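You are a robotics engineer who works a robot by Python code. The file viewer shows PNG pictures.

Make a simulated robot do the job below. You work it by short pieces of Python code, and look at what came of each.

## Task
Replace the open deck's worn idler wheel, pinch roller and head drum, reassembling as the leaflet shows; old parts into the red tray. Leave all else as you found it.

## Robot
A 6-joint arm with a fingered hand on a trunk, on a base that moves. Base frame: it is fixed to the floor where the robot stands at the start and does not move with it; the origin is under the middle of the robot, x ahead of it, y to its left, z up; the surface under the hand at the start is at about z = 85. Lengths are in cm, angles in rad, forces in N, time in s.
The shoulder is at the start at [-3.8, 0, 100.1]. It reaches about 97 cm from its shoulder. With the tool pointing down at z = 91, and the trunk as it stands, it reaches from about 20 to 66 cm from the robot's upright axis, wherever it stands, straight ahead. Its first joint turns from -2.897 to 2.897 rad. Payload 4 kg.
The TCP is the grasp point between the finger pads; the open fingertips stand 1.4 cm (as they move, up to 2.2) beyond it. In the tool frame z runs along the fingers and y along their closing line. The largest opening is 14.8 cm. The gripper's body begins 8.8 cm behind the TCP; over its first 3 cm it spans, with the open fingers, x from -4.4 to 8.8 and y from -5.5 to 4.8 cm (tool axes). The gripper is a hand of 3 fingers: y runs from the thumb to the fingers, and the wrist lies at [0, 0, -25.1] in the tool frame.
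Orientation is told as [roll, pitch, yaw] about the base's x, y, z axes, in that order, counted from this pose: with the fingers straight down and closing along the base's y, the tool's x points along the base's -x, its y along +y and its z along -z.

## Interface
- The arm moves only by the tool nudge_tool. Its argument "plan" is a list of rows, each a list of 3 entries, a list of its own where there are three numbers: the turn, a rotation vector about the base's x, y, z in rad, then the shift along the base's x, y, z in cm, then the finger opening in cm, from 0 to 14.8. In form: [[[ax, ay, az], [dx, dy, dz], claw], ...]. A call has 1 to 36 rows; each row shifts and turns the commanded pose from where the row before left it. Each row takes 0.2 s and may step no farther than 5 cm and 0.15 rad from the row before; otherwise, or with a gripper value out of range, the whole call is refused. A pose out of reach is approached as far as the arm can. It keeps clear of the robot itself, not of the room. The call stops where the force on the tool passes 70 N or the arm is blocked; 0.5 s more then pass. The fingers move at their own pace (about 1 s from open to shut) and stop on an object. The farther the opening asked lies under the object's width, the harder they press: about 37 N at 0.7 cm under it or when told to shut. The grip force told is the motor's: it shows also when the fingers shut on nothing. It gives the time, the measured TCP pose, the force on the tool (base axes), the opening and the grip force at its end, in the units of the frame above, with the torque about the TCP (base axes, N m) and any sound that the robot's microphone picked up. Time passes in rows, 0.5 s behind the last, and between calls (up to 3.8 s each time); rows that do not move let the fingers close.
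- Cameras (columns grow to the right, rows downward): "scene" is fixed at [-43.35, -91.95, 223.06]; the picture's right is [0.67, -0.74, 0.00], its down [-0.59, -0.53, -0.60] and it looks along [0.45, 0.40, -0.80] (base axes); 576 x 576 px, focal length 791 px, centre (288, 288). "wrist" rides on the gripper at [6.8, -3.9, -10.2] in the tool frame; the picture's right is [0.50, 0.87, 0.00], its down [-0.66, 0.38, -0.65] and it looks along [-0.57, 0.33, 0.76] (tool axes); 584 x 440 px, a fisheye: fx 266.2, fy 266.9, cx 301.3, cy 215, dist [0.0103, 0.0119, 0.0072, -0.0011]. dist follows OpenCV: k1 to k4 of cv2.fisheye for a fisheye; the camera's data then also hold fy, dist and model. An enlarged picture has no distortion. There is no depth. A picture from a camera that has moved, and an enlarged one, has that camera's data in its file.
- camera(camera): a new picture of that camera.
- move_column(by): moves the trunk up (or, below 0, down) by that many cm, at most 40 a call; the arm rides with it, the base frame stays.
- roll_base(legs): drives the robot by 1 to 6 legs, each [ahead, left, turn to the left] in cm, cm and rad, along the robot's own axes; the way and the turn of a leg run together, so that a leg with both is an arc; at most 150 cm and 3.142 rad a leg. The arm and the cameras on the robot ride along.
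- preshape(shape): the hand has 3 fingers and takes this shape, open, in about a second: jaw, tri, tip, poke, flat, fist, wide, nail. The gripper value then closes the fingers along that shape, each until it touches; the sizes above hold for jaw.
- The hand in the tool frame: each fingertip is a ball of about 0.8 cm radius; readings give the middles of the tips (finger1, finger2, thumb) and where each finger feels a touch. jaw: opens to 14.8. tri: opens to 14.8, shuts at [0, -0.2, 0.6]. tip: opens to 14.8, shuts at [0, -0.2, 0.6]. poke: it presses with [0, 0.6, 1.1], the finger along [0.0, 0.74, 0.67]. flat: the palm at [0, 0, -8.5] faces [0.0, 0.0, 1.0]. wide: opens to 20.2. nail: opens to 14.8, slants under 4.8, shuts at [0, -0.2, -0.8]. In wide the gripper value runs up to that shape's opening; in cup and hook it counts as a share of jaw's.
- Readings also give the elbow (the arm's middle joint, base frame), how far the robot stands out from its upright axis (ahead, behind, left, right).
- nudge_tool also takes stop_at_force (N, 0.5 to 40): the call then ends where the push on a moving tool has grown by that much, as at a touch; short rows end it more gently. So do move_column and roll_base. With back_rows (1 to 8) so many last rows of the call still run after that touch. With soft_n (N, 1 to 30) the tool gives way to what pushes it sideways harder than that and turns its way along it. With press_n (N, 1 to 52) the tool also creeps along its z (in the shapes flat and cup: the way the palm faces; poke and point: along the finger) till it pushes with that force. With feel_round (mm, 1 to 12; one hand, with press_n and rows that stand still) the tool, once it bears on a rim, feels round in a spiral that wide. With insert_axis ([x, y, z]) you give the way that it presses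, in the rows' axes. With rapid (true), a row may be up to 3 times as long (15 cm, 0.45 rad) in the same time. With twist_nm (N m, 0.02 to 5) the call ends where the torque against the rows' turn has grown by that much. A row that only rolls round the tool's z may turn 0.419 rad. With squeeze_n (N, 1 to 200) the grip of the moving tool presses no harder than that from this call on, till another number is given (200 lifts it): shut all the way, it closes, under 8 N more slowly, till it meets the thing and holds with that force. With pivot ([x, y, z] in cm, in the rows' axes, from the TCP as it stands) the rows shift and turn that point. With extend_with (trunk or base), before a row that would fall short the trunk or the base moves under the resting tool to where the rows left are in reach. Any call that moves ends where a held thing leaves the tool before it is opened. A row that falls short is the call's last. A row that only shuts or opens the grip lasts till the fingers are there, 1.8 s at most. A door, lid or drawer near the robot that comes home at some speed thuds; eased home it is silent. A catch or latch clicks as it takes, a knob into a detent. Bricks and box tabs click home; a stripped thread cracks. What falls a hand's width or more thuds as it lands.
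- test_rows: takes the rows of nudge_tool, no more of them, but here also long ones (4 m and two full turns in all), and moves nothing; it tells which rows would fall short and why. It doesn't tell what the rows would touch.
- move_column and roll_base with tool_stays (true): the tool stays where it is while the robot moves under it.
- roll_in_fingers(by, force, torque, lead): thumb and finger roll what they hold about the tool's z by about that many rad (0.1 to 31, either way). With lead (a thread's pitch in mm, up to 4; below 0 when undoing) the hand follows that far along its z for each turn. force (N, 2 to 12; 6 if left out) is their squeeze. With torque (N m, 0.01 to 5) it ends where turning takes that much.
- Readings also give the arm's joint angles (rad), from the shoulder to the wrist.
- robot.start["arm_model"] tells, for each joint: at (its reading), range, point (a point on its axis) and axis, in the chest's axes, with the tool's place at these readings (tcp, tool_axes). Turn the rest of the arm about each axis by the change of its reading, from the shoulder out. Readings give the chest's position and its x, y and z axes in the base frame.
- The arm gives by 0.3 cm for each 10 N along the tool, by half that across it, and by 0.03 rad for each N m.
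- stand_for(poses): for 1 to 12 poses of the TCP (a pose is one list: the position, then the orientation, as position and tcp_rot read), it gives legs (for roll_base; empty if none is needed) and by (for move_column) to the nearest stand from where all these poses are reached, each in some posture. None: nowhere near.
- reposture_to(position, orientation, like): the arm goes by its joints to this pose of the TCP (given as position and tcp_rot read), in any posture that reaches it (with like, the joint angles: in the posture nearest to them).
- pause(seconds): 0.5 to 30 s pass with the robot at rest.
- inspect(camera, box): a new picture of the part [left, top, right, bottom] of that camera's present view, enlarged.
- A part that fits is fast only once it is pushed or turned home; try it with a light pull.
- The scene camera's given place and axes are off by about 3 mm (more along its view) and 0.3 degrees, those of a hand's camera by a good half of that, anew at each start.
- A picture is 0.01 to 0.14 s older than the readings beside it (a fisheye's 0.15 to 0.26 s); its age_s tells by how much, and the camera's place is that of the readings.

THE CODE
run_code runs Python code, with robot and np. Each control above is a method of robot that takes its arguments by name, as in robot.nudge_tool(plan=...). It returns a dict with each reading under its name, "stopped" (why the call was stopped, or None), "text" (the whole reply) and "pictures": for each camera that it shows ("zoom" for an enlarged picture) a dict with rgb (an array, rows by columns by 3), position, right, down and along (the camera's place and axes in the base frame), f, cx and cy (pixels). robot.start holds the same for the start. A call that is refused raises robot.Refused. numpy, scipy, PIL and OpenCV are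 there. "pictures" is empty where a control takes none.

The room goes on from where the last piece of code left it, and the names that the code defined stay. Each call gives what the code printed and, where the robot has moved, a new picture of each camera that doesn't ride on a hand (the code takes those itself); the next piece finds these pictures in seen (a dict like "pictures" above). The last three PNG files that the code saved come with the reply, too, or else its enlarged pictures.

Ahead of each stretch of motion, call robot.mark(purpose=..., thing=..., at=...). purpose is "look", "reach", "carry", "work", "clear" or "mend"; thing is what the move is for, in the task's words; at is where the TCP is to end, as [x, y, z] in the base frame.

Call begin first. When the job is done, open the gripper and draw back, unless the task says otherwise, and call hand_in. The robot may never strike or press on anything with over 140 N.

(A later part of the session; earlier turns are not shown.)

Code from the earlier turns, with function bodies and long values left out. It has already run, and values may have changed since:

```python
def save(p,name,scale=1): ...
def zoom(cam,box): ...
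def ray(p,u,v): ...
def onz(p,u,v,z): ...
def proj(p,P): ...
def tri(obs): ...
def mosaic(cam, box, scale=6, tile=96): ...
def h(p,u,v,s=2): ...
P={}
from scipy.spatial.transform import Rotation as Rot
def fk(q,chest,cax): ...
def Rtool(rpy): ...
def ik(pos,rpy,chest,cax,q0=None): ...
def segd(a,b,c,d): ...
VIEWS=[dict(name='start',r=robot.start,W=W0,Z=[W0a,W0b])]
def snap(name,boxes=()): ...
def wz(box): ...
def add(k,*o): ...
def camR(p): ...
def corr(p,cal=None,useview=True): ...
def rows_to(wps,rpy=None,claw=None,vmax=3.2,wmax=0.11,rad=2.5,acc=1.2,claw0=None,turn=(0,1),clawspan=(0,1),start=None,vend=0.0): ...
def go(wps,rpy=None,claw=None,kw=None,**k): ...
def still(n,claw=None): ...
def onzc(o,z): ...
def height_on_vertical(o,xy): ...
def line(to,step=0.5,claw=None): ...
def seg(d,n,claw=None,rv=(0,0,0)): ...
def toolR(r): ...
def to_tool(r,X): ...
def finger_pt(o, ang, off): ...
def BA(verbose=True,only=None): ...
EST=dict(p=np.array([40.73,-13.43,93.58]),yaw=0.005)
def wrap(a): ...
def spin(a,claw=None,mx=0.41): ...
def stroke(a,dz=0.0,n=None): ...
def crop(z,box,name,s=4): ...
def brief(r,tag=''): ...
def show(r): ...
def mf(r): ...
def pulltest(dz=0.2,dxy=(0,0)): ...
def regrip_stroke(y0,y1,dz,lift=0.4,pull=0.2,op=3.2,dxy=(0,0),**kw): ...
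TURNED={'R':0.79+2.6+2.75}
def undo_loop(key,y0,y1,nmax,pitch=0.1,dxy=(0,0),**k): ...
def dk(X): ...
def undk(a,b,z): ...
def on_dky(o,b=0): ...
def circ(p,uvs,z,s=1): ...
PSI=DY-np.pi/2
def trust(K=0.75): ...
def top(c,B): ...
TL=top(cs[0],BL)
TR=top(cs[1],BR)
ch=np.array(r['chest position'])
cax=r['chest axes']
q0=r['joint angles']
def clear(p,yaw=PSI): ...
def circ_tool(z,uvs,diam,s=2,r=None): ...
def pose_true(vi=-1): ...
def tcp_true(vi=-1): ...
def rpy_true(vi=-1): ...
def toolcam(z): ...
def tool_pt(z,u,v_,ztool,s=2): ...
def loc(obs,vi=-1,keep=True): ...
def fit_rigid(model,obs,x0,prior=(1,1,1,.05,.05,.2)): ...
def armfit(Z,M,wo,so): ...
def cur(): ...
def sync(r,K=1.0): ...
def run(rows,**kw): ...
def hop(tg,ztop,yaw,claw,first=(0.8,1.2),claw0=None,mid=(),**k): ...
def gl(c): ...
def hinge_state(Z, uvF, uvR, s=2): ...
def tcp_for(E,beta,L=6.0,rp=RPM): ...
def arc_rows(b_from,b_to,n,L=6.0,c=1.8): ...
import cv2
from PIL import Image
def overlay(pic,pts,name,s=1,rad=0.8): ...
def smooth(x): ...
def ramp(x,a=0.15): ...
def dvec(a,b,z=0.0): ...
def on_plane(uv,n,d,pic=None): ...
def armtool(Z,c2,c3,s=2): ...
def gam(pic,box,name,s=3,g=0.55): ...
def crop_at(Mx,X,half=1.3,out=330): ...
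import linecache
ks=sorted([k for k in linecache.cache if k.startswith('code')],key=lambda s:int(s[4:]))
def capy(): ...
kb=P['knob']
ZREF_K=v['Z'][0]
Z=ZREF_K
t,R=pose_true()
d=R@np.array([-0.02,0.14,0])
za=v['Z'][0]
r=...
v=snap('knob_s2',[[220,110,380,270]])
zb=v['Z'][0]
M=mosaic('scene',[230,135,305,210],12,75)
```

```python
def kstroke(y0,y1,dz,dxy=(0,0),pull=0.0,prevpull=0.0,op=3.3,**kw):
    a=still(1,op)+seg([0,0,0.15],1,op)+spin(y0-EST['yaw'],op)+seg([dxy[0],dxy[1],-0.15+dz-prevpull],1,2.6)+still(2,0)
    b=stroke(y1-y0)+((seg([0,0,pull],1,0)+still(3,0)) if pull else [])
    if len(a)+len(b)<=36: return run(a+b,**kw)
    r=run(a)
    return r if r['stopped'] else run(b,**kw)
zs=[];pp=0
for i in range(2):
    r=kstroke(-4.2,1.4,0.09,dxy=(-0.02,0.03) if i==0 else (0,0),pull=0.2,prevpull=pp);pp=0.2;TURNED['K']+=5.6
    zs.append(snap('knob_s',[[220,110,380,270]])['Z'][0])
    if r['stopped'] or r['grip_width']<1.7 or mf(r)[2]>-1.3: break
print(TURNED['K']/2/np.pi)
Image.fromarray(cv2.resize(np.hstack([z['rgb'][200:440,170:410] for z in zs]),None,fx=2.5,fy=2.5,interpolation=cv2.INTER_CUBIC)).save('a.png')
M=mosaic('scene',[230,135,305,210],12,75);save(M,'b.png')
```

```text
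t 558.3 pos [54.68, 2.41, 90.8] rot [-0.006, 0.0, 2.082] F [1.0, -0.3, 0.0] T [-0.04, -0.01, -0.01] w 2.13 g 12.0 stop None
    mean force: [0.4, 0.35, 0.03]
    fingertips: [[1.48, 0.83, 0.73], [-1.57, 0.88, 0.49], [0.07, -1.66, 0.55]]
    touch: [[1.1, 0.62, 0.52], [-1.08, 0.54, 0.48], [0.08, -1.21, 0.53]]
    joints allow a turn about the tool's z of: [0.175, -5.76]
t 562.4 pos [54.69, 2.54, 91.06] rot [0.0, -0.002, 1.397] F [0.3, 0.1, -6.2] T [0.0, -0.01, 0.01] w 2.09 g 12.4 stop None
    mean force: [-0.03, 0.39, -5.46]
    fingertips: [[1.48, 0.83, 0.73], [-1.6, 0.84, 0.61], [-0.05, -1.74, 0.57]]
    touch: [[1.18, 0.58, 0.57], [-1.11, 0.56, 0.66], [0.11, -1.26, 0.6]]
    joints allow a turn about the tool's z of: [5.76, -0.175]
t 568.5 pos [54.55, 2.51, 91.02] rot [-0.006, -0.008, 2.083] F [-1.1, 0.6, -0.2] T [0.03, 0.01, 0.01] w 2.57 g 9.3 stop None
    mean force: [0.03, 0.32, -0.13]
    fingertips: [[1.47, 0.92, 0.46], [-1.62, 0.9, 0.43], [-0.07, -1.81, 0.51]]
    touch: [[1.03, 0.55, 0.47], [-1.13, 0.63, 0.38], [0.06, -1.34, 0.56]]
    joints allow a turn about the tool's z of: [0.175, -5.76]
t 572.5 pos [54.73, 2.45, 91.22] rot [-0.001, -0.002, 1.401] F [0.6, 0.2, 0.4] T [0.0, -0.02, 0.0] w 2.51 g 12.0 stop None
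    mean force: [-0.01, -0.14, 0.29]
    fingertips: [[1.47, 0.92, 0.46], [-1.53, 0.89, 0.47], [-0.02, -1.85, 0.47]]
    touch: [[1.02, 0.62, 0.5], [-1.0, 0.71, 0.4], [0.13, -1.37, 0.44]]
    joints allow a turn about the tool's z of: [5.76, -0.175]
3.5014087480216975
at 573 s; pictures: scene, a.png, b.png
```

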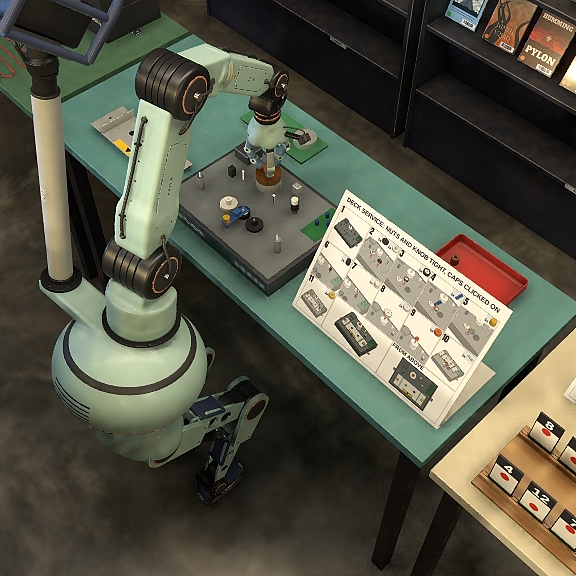

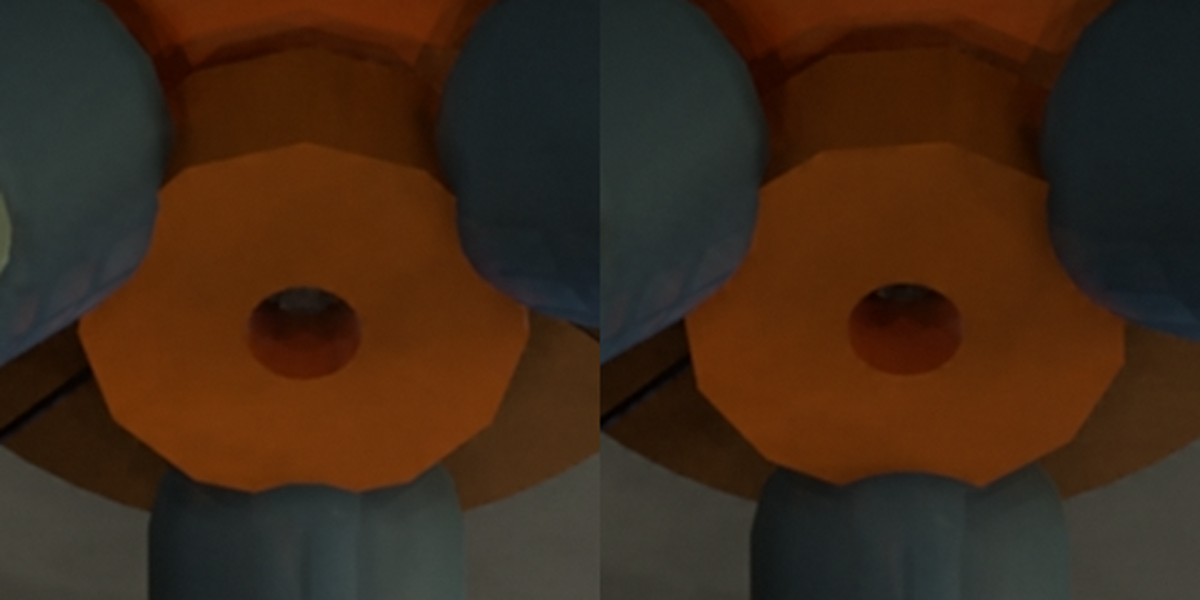

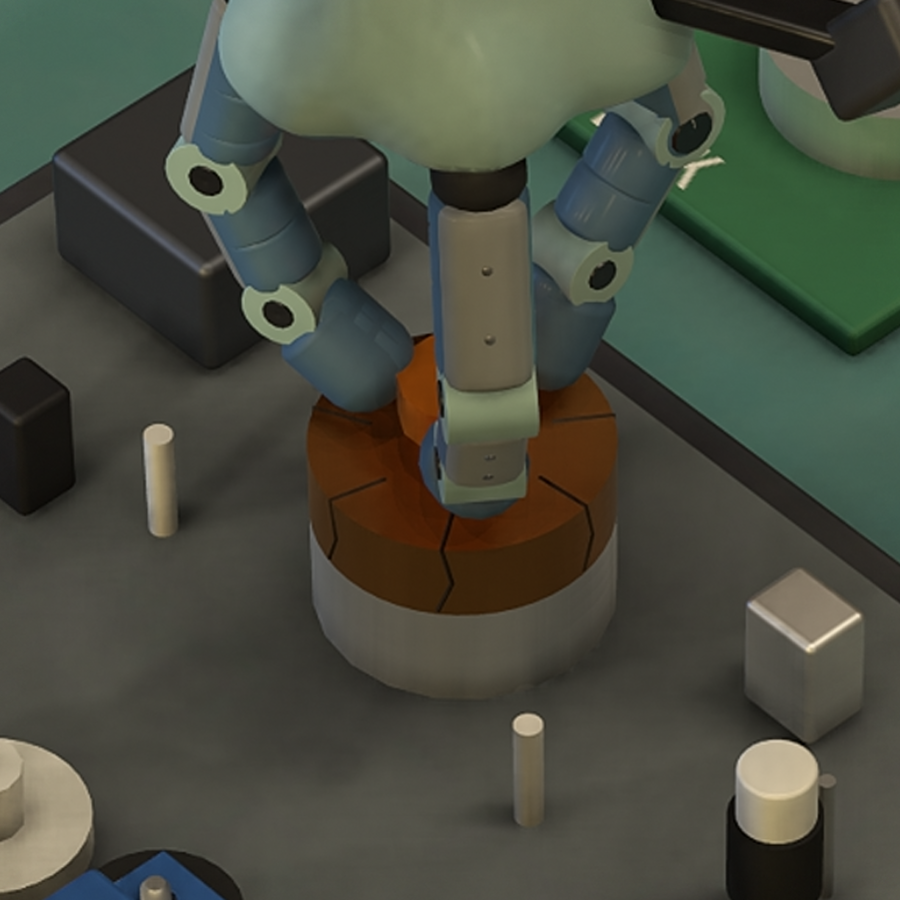

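```python
pk=np.array([46.8,8.6,86.6])
robot.mark(purpose="carry",thing="orange knob: park it on the deck floor",at=pk.tolist())
r=run(seg([0,0,1.2],4,0),stop_at_force=5)
v=snap('knob_off',[[220,110,380,270]]);save(v['Z'][0],'a.png',2);ZREF_KUP=v['Z'][0]
M=mosaic('scene',[230,135,305,210],12,75);save(M,'b.png');MREF_KUP=M;print(EST)
```

```text
t 573.8 pos [54.67, 2.47, 92.39] rot [-0.003, 0.0, 1.397] F [-0.3, 0.3, 0.1] T [-0.03, 0.02, 0.03] w 2.44 g 8.2 stop None
    fingertips: [[1.64, 0.77, 0.57], [-1.37, 1.03, 0.3], [0.02, -1.9, 0.46]]
    touch: [[1.12, 0.54, 0.52], [-0.89, 0.69, 0.47], [0.08, -1.29, 0.56]]
    joints allow a turn about the tool's z of: [5.76, -0.175]
{'p': array([54.65,  2.46, 92.4 ]), 'yaw': np.float64(1.399013315766139), 'tilt': array([-0.,  0.])}
at 574 s; pictures: scene, a.png, b.png
```

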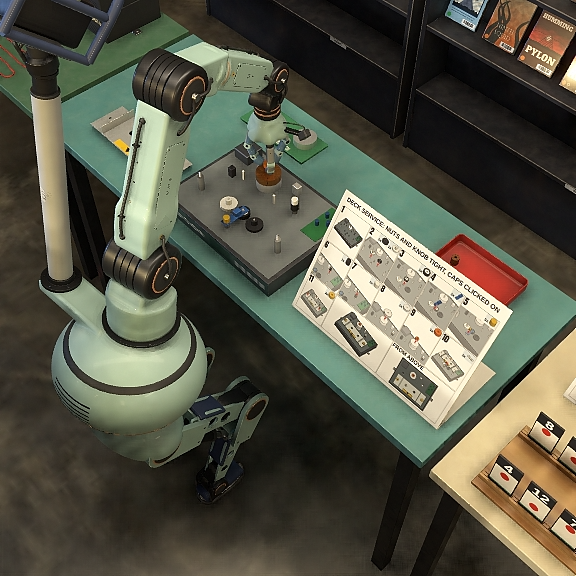

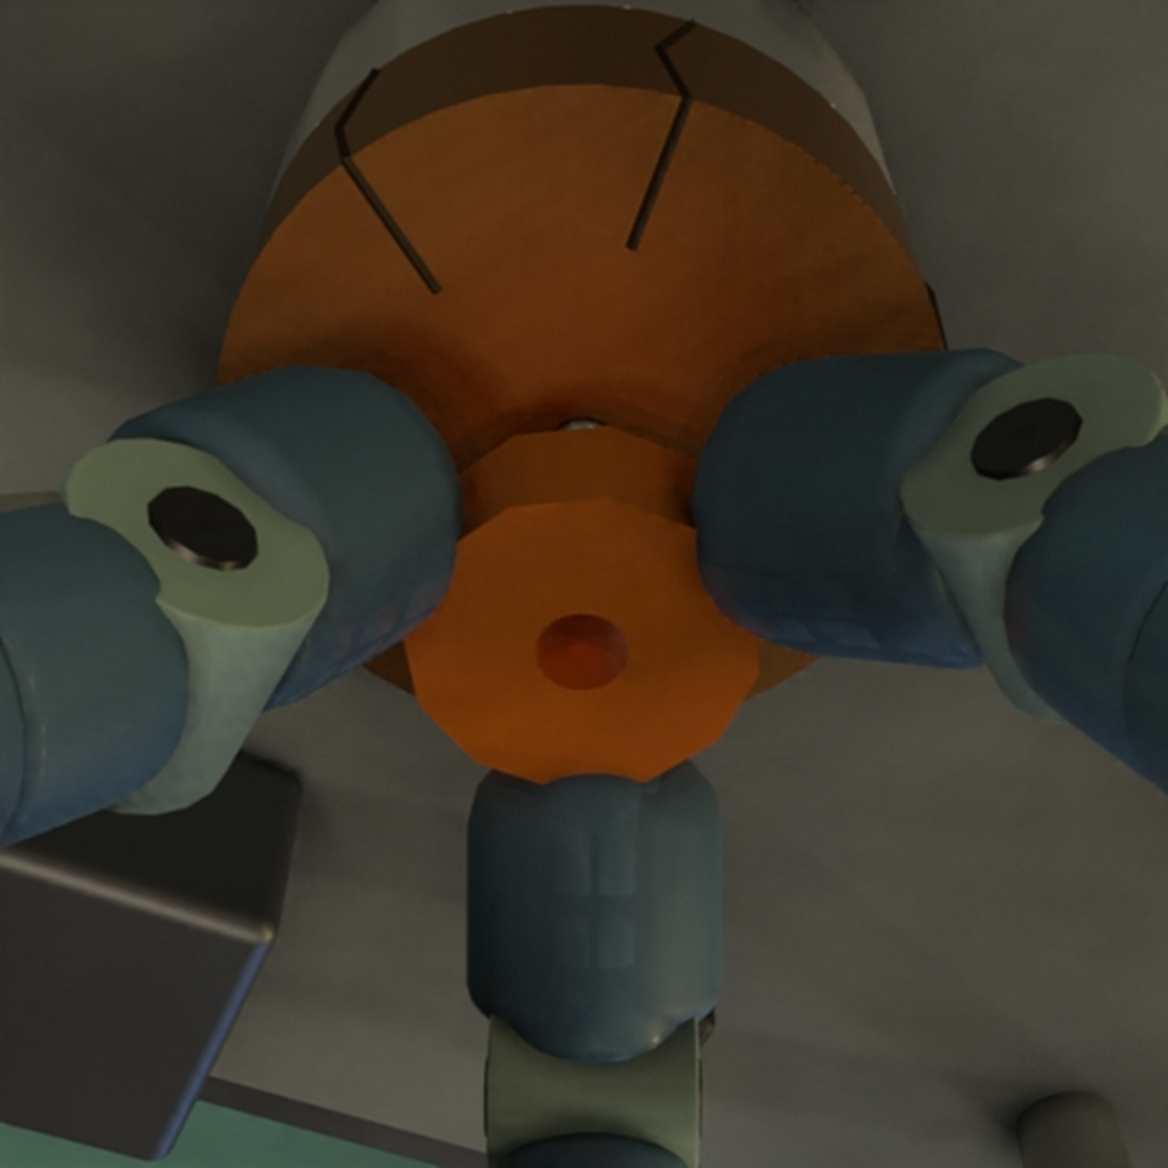

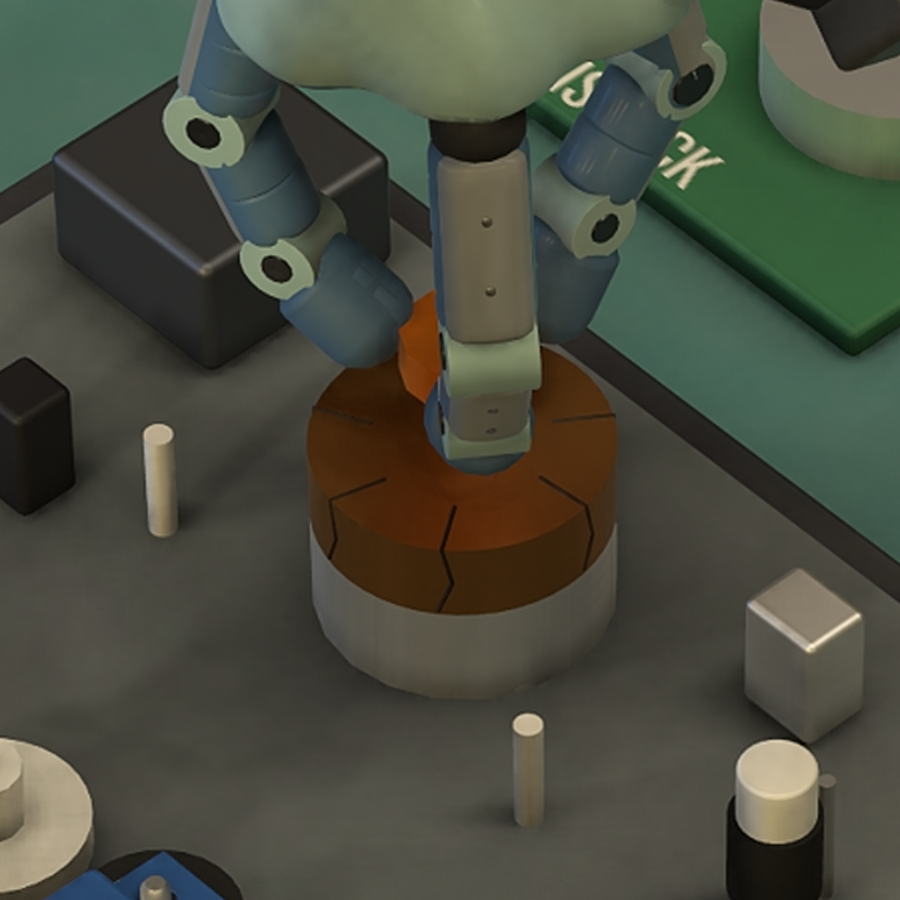

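```python
r=run(still(2,2.15),squeeze_n=4.5)
assert r.get('touch') and r['grasp_force']>2
p,ro=cur()
rows=rows_to([[p[0],p[1],93.0],[pk[0],pk[1],92.6],[pk[0],pk[1],87.1]],[0,0,0.44],2.15,vmax=1.7,acc=0.45,rad=[0.5,2.5],turn=(0.05,0.7))
r=run(rows)
if not r['stopped']:
    r=run(seg([0,0,-0.75],6,2.15),stop_at_force=2.5)
v=snap('knob_parked',[[220,110,380,270]]);save(v['Z'][0],'a.png',2)
M=mosaic('scene',[205,140,305,240],9,75);save(M,'b.png');print(EST)
```

```text
t 574.7 pos [54.65, 2.47, 92.37] rot [-0.003, 0.0, 1.397] F [0.4, -0.5, 0.1] T [0.0, -0.02, 0.01] w 2.55 g 3.8 stop None
    mean force: [0.17, -0.17, -0.32]
    fingertips: [[1.58, 0.87, 0.5], [-1.58, 0.97, 0.53], [0.02, -1.9, 0.46]]
    touch: [[1.03, 0.64, 0.5], [-0.96, 0.69, 0.51], [0.06, -1.28, 0.46]]
    joints allow a turn about the tool's z of: [5.76, -0.175]
t 578.6 pos [46.88, 8.63, 87.27] rot [-0.001, 0.0, 0.44] F [-0.5, 0.0, 0.2] T [-0.02, -0.03, 0.0] w 2.43 g 3.2 stop None
    fingertips: [[1.58, 0.87, 0.5], [-1.58, 0.97, 0.53], [0.07, -1.94, 0.6]]
    touch: [[1.14, 0.58, 0.48], [-0.96, 0.77, 0.49], [0.15, -1.3, 0.59]]
    joints allow a turn about the tool's z of: [4.538, -1.396]
t 580.5 pos [46.76, 8.55, 86.66] rot [-0.001, 0.0, 0.44] F [-0.4, -0.6, 0.1] T [0.02, 0.0, -0.01] w 2.62 g 4.0 stop stopped in row 6: the force on the tool changed by as much as was asked; the commanded pose now lies on the row's line, as far along as the tool got
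    fingertips: [[1.58, 0.87, 0.5], [-1.58, 0.97, 0.53], [-0.04, -1.88, 0.44]]
    touch: [[0.98, 0.52, 0.47], [-0.98, 0.71, 0.46], [0.08, -1.35, 0.53]]
    joints allow a turn about the tool's z of: [4.538, -1.396]
    stopped in row 6: the force on the tool changed by as much as was asked; the commanded pose now lies on the row's line, as far along as the tool got
{'p': array([46.76,  8.55, 86.66]), 'yaw': np.float64(0.44000000000000006), 'tilt': array([-0.,  0.])}
at 580 s; pictures: scene, a.png, b.png
```

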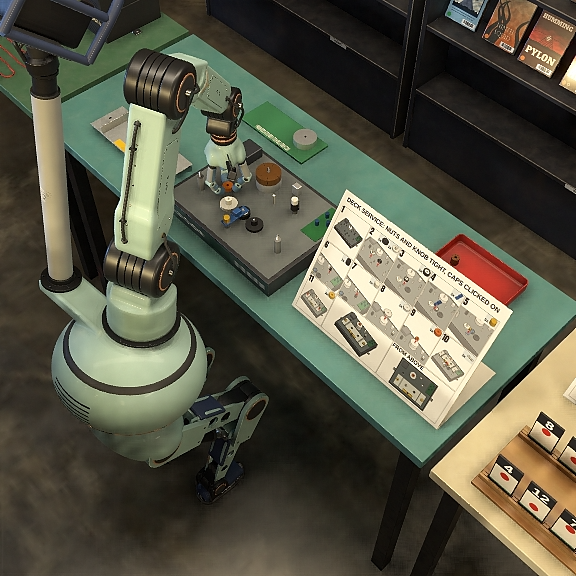

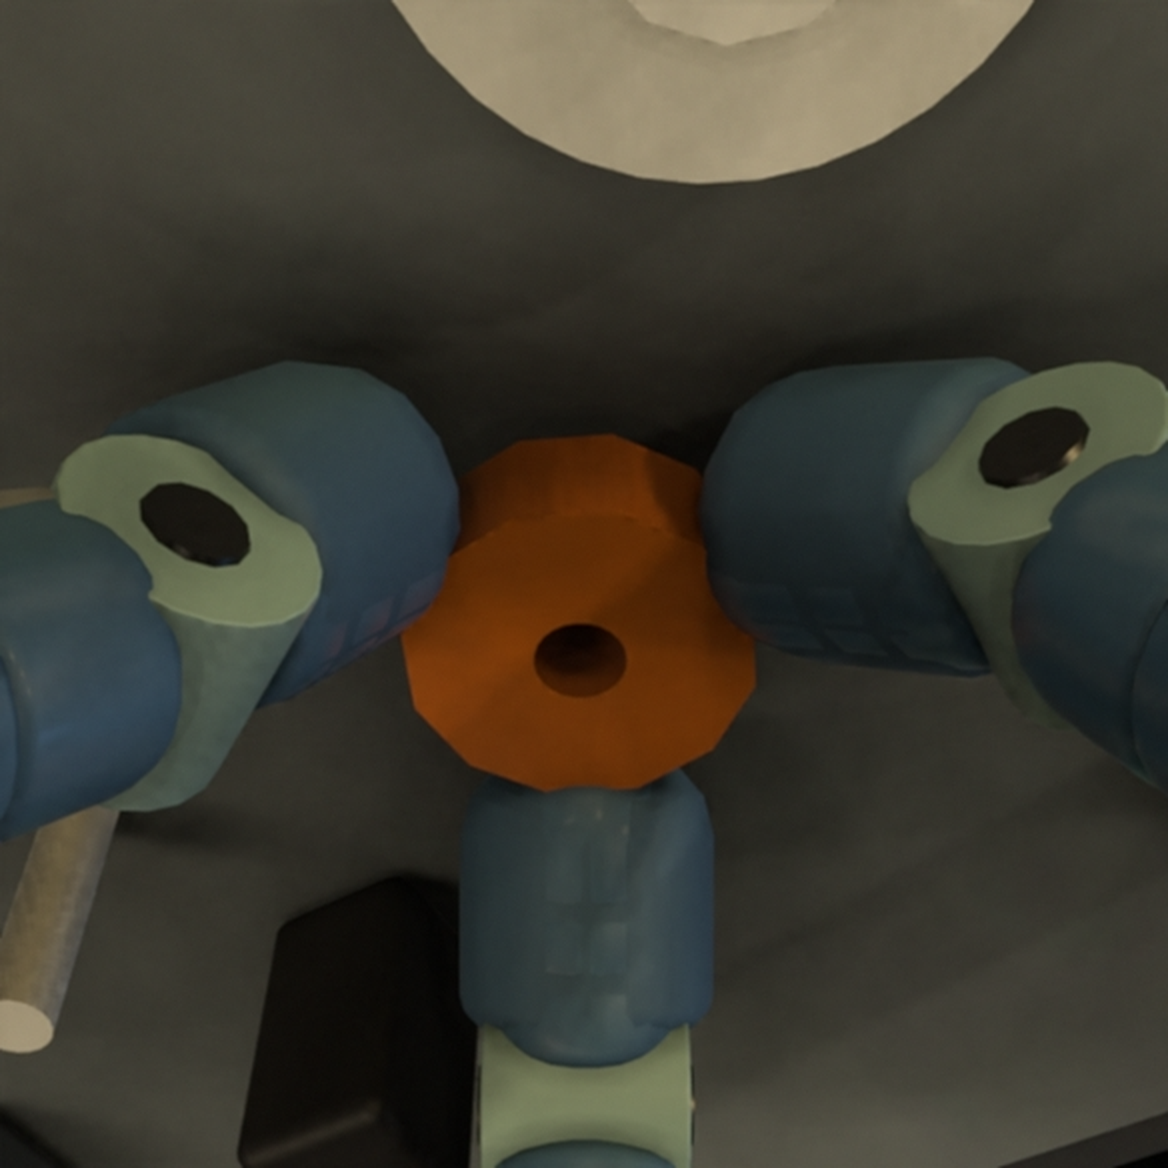

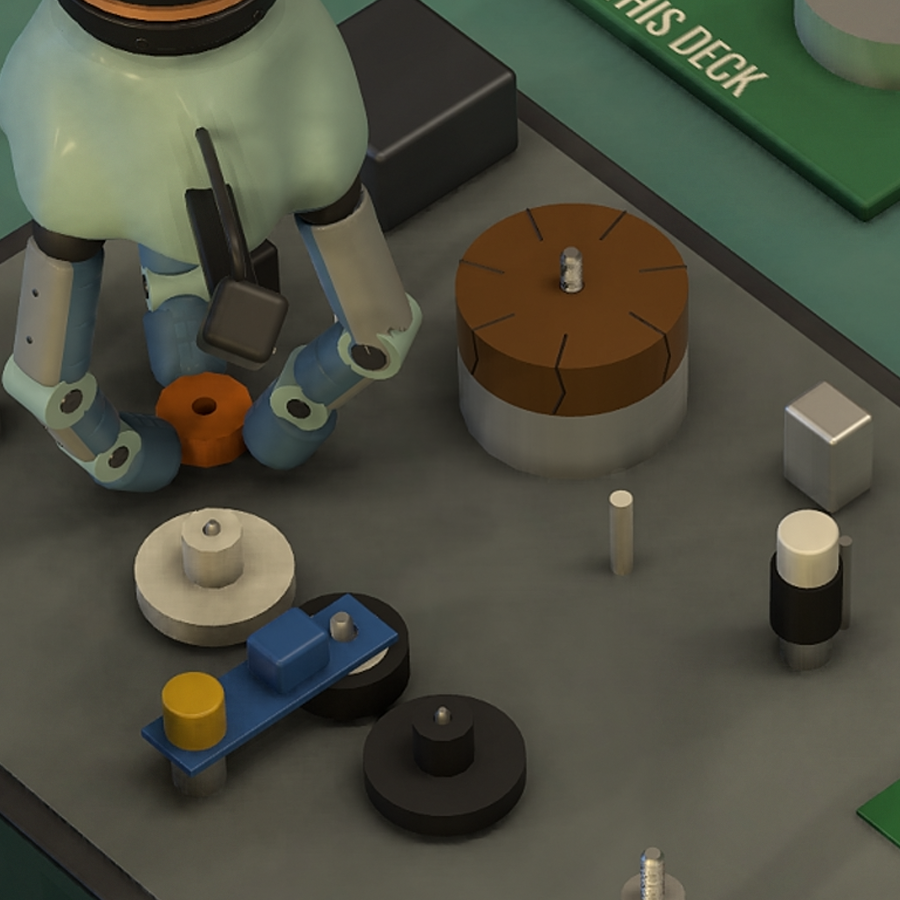

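```python
P['knobpark']=onzc((M,204,406),86.5);print(P['knobpark'],'stud top',height_on_vertical((M,571,252),P['knob'][:2]),onzc((M,571,287),89.4))
MREF_D=M
print(TL,TR)
for p_ in [(68.55,-43.42,82.47),(64.4,-44.2,82),(67.7,-49.5,82),(69.5,-49,82),(70,-48.3,82),(66,-49.5,82),(67.7,-49.5,86)]:
    print(clear(np.array(p_),-1.9))
Mt=mosaic('scene',[420,220,540,340],8,60);save(Mt,'a.png')
for vv in VIEWS:
    if vv['name'] in ('rolltray','rolltray2'): save(vv['W'],'b.png',2)
```

```text
[46.88  8.6  86.5 ] stud top [54.75  2.45 90.55] [54.64  2.37 89.4 ]
[ 49.6  -24.65 106.07] [ 45.84 -66.87 106.54]
[ 68.55 -43.42  82.47] q3 0.72 q6 -0.31 err 0.00 fore 7.5 upper 11.2 hand 20.5 elbow [ 40.79 -23.16 112.87]
[ 64.4 -44.2  82. ] q3 0.98 q6 -0.38 err 0.00 fore 8.4 upper 15.5 hand 16.5 elbow [ 38.8  -22.88 117.06]
[ 67.7 -49.5  82. ] q3 0.21 q6 -0.36 err 0.45 fore 1.2 upper 9.4 hand 19.7 elbow [ 40.24 -27.47 103.68]
[ 69.5 -49.   82. ] q3 0.21 q6 -0.34 err 1.30 fore 1.2 upper 9.0 hand 20.6 elbow [ 40.72 -26.87 103.64]
[ 70.  -48.3  82. ] q3 0.21 q6 -0.33 err 1.28 fore 1.2 upper 8.8 hand 21.0 elbow [ 40.98 -26.52 103.64]
[ 66.  -49.5  82. ] q3 0.49 q6 -0.39 err 0.00 fore 4.5 upper 10.1 hand 18.5 elbow [ 39.65 -26.86 108.74]
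[ 67.7 -49.5  86. ] q3 0.21 q6 -0.36 err 0.83 fore 3.8 upper 9.3 hand 19.5 elbow [ 40.04 -27.31 105.72]
at 580 s; pictures: a.png, b.png
```

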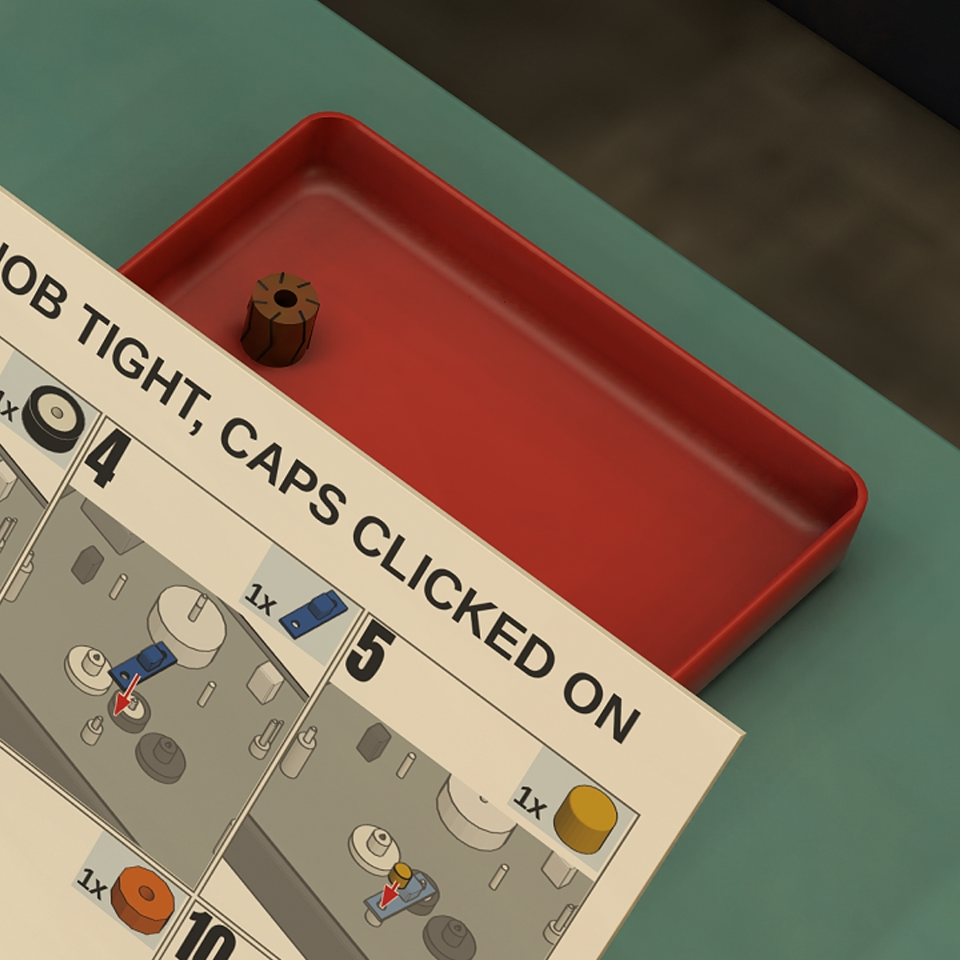

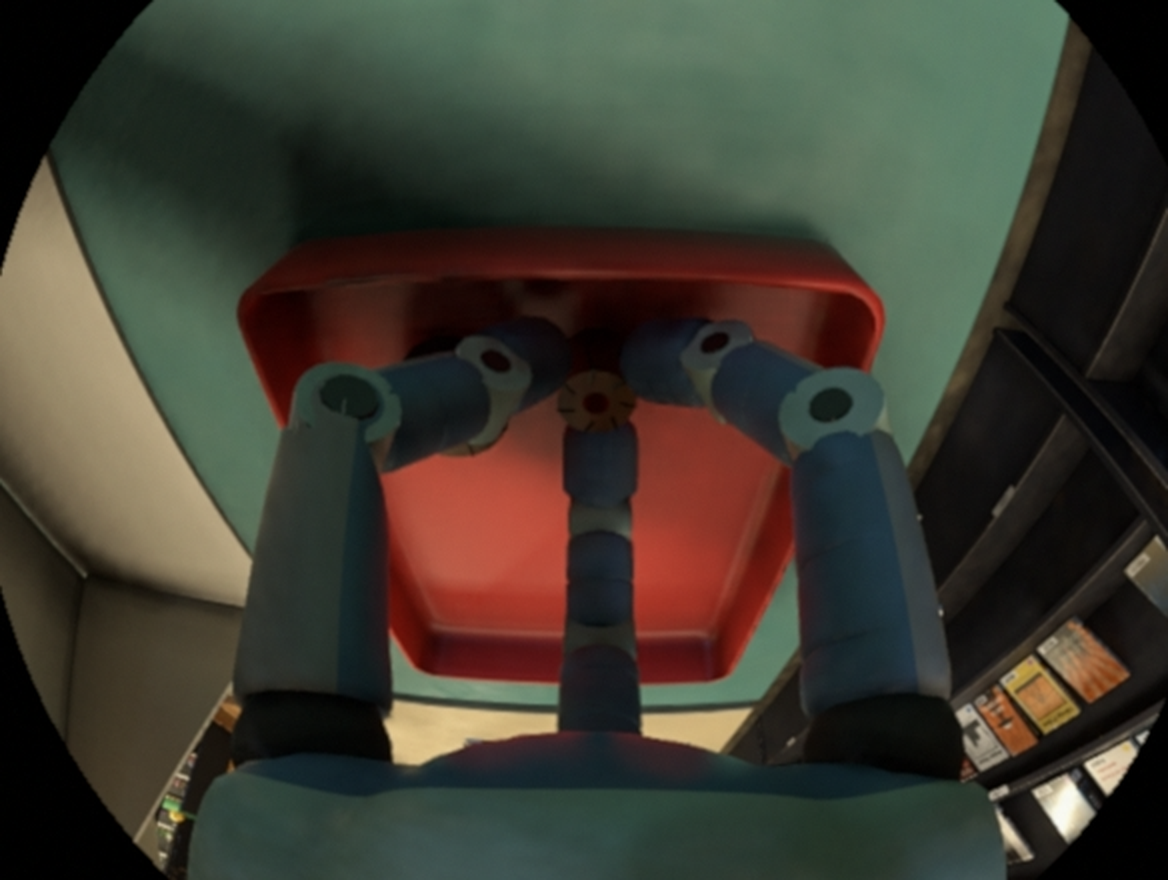

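```python
for uv in [(120,272),(300,120),(350,116),(852,466),(866,505),(690,690)]: print('scene rim',uv,onzc((Mt,*uv),83.0))
for uv in [(300,185),(335,185),(800,525),(240,235)]: print('scene floor edge',uv,onzc((Mt,*uv),80.5))
print('roller',onzc((Mt,285,298),82.5))
vv=[x for x in VIEWS if x['name']=='rolltray2'][0];W=vv['W']
for uv in [(243,320),(283,420),(392,632),(420,668),(560,682),(720,680),(790,570),(880,340),(560,277)]: print('wrist rim',uv,onzc(h(W,*uv),83.0))
print('idler edge',[onzc(h(W,*uv),81.6) for uv in [(445,452),(470,457),(495,447),(408,360)]])
def rpy_tilt(yaw,t,az):
    ax=np.array([np.sin(az),-np.cos(az),0])   # leans the fingers toward az
    return (Rot.from_rotvec(ax*t)*Rot.from_euler('xyz',[0,0,yaw])).as_euler('xyz')
def clear2(p,rpy):
    q,err,pp=ik(np.array(p,float),rpy,ch,cax,q0)
    return f'q3 {q[3]:.2f} err {err:.2f} fore {segd(pp[4]-(pp[5]-pp[4])*0.5,pp[5],TL,TR):.1f} upper {segd(pp[1],pp[3],TL,TR):.1f} hand {segd(pp[5],np.array(p,float),TL,TR):.1f}'
az=np.arctan2(-45.5,58)
for p_ in [(66.3,-49.6,82),(67,-49.5,82),(67.7,-49.2,82)]:
    for t_ in (0.08,0.12,0.16,0.2):
        rp=rpy_tilt(-2.2,t_,az);print(p_,t_,clear2(p_,rp),Rtool(rp)[:,2])
```

```text
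scene rim (120, 272) [ 65.68 -39.59  83.  ]
scene rim (300, 120) [ 73.94 -40.09  83.  ]
scene rim (350, 116) [ 75.06 -41.09  83.  ]
scene rim (852, 466) [ 73.77 -58.96  83.  ]
scene rim (866, 505) [ 72.85 -59.99  83.  ]
scene rim (690, 690) [ 64.1  -59.84  83.  ]
scene floor edge (300, 185) [ 73.93 -40.63  80.5 ]
scene floor edge (335, 185) [ 74.62 -41.4   80.5 ]
scene floor edge (800, 525) [ 73.03 -58.41  80.5 ]
scene floor edge (240, 235) [ 71.14 -40.43  80.5 ]
roller [ 68.47 -43.48  82.5 ]
wrist rim (243, 320) [ 60.26 -40.05  83.  ]
wrist rim (283, 420) [ 60.01 -43.17  83.  ]
wrist rim (392, 632) [ 58.98 -54.88  83.  ]
wrist rim (420, 668) [ 58.96 -58.62  83.  ]
wrist rim (560, 682) [ 65.64 -59.78  83.  ]
wrist rim (720, 680) [ 73.34 -60.44  83.  ]
wrist rim (790, 570) [ 74.7  -50.86  83.  ]
wrist rim (880, 340) [ 75.26 -41.7   83.  ]
wrist rim (560, 277) [ 68.04 -39.97  83.  ]
idler edge [array([ 63.82, -45.86,  81.6 ]), array([ 64.55, -46.11,  81.6 ]), array([ 65.4 , -45.75,  81.6 ]), array([ 63.63, -42.55,  81.6 ])]
(66.3, -49.6, 82) 0.08 q3 0.73 err 0.00 fore 6.5 upper 12.4 hand 17.2 [ 0.06 -0.05 -1.  ]
(66.3, -49.6, 82) 0.12 q3 0.83 err 0.00 fore 7.1 upper 13.7 hand 16.3 [ 0.09 -0.07 -0.99]
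(66.3, -49.6, 82) 0.16 q3 0.92 err 0.00 fore 7.4 upper 14.9 hand 15.5 [ 0.13 -0.1  -0.99]
(66.3, -49.6, 82) 0.2 q3 0.99 err 0.00 fore 7.5 upper 16.0 hand 14.7 [ 0.16 -0.12 -0.98]
(67, -49.5, 82) 0.08 q3 0.68 err 0.00 fore 6.2 upper 11.6 hand 17.9 [ 0.06 -0.05 -1.  ]
(67, -49.5, 82) 0.12 q3 0.79 err 0.00 fore 6.9 upper 13.0 hand 17.0 [ 0.09 -0.07 -0.99]
(67, -49.5, 82) 0.16 q3 0.88 err 0.00 fore 7.3 upper 14.2 hand 16.2 [ 0.13 -0.1  -0.99]
(67, -49.5, 82) 0.2 q3 0.96 err 0.00 fore 7.5 upper 15.3 hand 15.4 [ 0.16 -0.12 -0.98]
(67.7, -49.2, 82) 0.08 q3 0.63 err 0.00 fore 5.9 upper 11.0 hand 18.5 [ 0.06 -0.05 -1.  ]
(67.7, -49.2, 82) 0.12 q3 0.75 err 0.00 fore 6.8 upper 12.4 hand 17.7 [ 0.09 -0.07 -0.99]
(67.7, -49.2, 82) 0.16 q3 0.85 err 0.00 fore 7.3 upper 13.6 hand 16.9 [ 0.13 -0.1  -0.99]
(67.7, -49.2, 82) 0.2 q3 0.93 err 0.00 fore 7.6 upper 14.8 hand 16.0 [ 0.16 -0.12 -0.98]
at 580 s; pictures: none, as the robot has not moved
```

```python
robot.mark(purpose="clear",thing="orange knob, parked",at=[46.8,8.6,92])
r=run(still(1,2.9)+still(2,3.3))
if not r.get('touch'):
    p,ro=cur()
    robot.mark(purpose="reach",thing="worn head drum",at=[54.68,2.44,89.2])
    rows=seg([0,0,0.8],1,3.3)+seg([0,0,1.6],1,3.3)+seg([0,0,2.0],1,3.3)
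    rows+=rows_to([[p[0],p[1],93.3],[54.68,2.44,93.3],[54.68,2.44,91.6]],[0,0,PSI],7.5,start=(p+[0,0,4.4],ro),claw0=3.3,rad=[1.5,1.5],vmax=2.5,acc=1.5,wmax=0.149,clawspan=(0.1,0.6))
    print(len(rows))
    r=run(rows)
    v=snap('drum_hover',[[200,90,400,290]]);save(v['Z'][0],'a.png',2)
    M=mosaic('scene',[230,135,305,210],12,75);save(M,'b.png');print(EST)
```

```text
t 581.5 pos [46.76, 8.55, 86.64] rot [-0.001, 0.0, 0.44] F [-0.4, -0.2, -1.0] T [0.03, 0.0, 0.0] w 3.32 g 0.0 stop None
    mean force: [0.22, 0.33, 0.17]
    fingertips: [[1.95, 1.13, 0.46], [-1.96, 1.26, 0.64], [0.0, -2.41, 0.46]]
    joints allow a turn about the tool's z of: [4.538, -1.396]
21
t 586.2 pos [54.63, 2.52, 91.5] rot [-0.004, 0.003, -1.649] F [0.7, 0.1, -0.7] T [0.02, -0.01, -0.01] w 7.38 g 0.2 stop None
    fingertips: [[3.87, 2.2, 0.57], [-3.95, 2.1, 0.61], [-0.03, -4.46, 0.53]]
    joints allow a turn about the tool's z of: [2.618, -3.142]
{'p': array([54.66,  2.47, 91.56]), 'yaw': np.float64(-1.6508426686867785), 'tilt': array([-0.,  0.])}
at 586 s; pictures: scene, a.png, b.png
```

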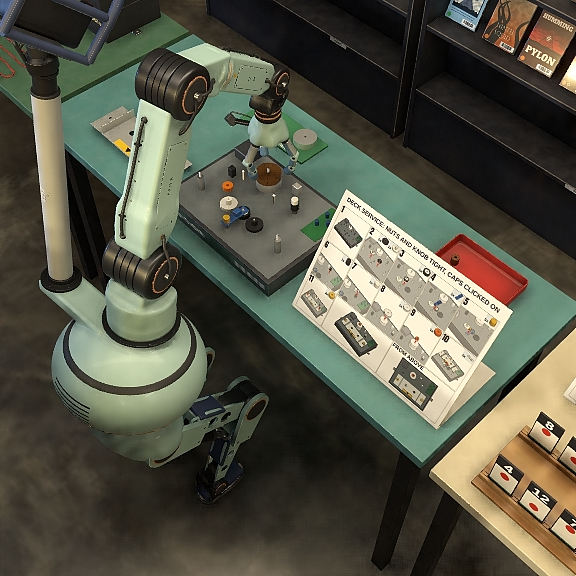

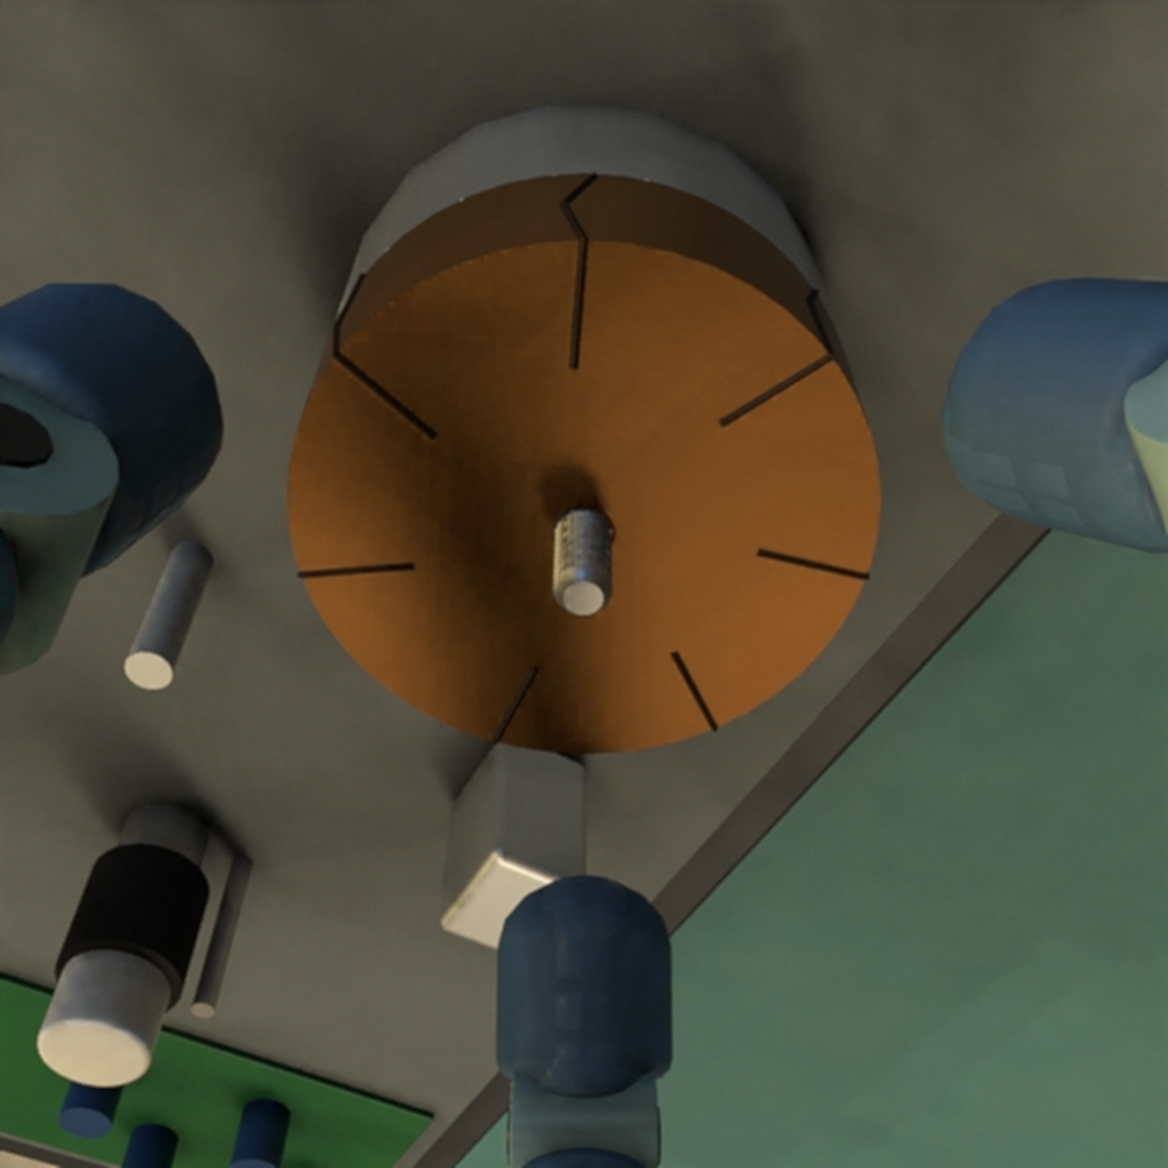

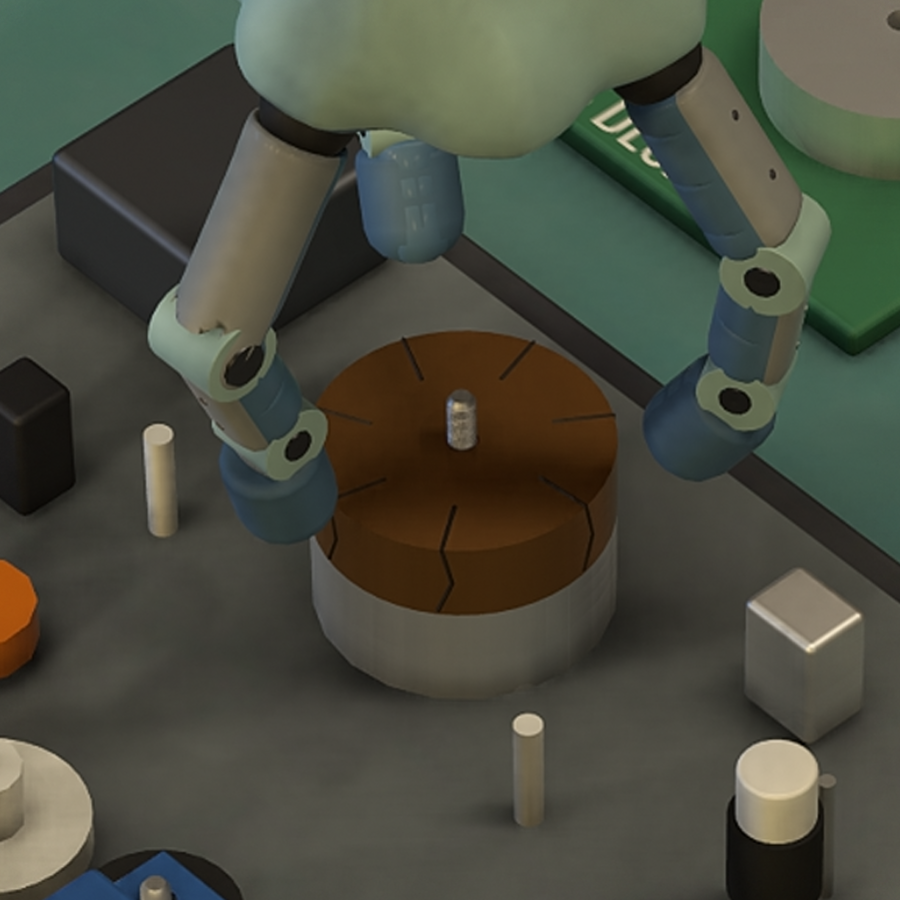

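```python
MREF_D2=M;Z=v['Z'][0];ZREF_D2=Z
c=circ_tool(Z,[(288,490),(881,490),(586,240),(586,753),(299,574),(868,577),(335,353),(834,356),(716,729),(498,740)],6.2);print(c,tool_pt(Z,584,597,c[2]-1.15))
t,R=pose_true();d=R@np.array([c[0]+0.03,c[1]+0.05,0]);print(d)
dz=-(c[2]+0.35)
r=run(seg([d[0],d[1],dz*0.4],1,7.4)+seg([0,0,dz*0.4],1,7.2)+seg([0,0,dz*0.2],1,7.0)+still(1,6.5)+still(1,6.1)+still(3,5.6),squeeze_n=8)
robot.mark(purpose="carry",thing="worn head drum to the red tray",at=[66.3,-49.7,82.6])
r=run(seg([0,0,0.3],1,5.6)+seg([0,0,3.3],7,5.6),stop_at_force=7)
v=snap('drum_up',[[200,90,400,290]]);save(v['Z'][0],'a.png',2)
M=mosaic('scene',[230,135,305,210],12,75);save(M,'b.png');print(EST)
```

```text
[0.09 0.04 2.06] [0.07 0.04 0.91]
[ 0.1   0.12 -0.  ]
t 588.4 pos [54.76, 2.4, 89.01] rot [-0.002, 0.002, -1.646] F [0.1, 0.0, -0.8] T [-0.01, 0.01, 0.05] w 6.04 g 8.2 stop None
    mean force: [0.07, 0.21, -0.04]
    fingertips: [[3.08, 1.94, 0.55], [-3.03, 1.91, 0.43], [0.01, -3.81, 0.54]]
    touch: [[2.64, 1.37, 0.54], [-2.64, 1.53, 0.5], [-0.16, -3.3, 0.45]]
    joints allow a turn about the tool's z of: [2.618, -3.142]
t 590.5 pos [54.86, 2.56, 92.66] rot [-0.002, 0.002, -1.646] F [-0.5, -0.3, -1.2] T [-0.04, 0.01, -0.04] w 5.99 g 8.4 stop None
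    fingertips: [[3.09, 1.82, 0.48], [-3.23, 1.88, 0.58], [0.01, -3.81, 0.54]]
    touch: [[2.55, 1.36, 0.47], [-2.87, 1.4, 0.66], [-0.08, -3.12, 0.52]]
    joints allow a turn about the tool's z of: [2.618, -3.142]
{'p': array([54.8 ,  2.53, 92.68]), 'yaw': np.float64(-1.6477433607272403), 'tilt': array([-0.,  0.])}
at 590 s; pictures: scene, a.png, b.png
```

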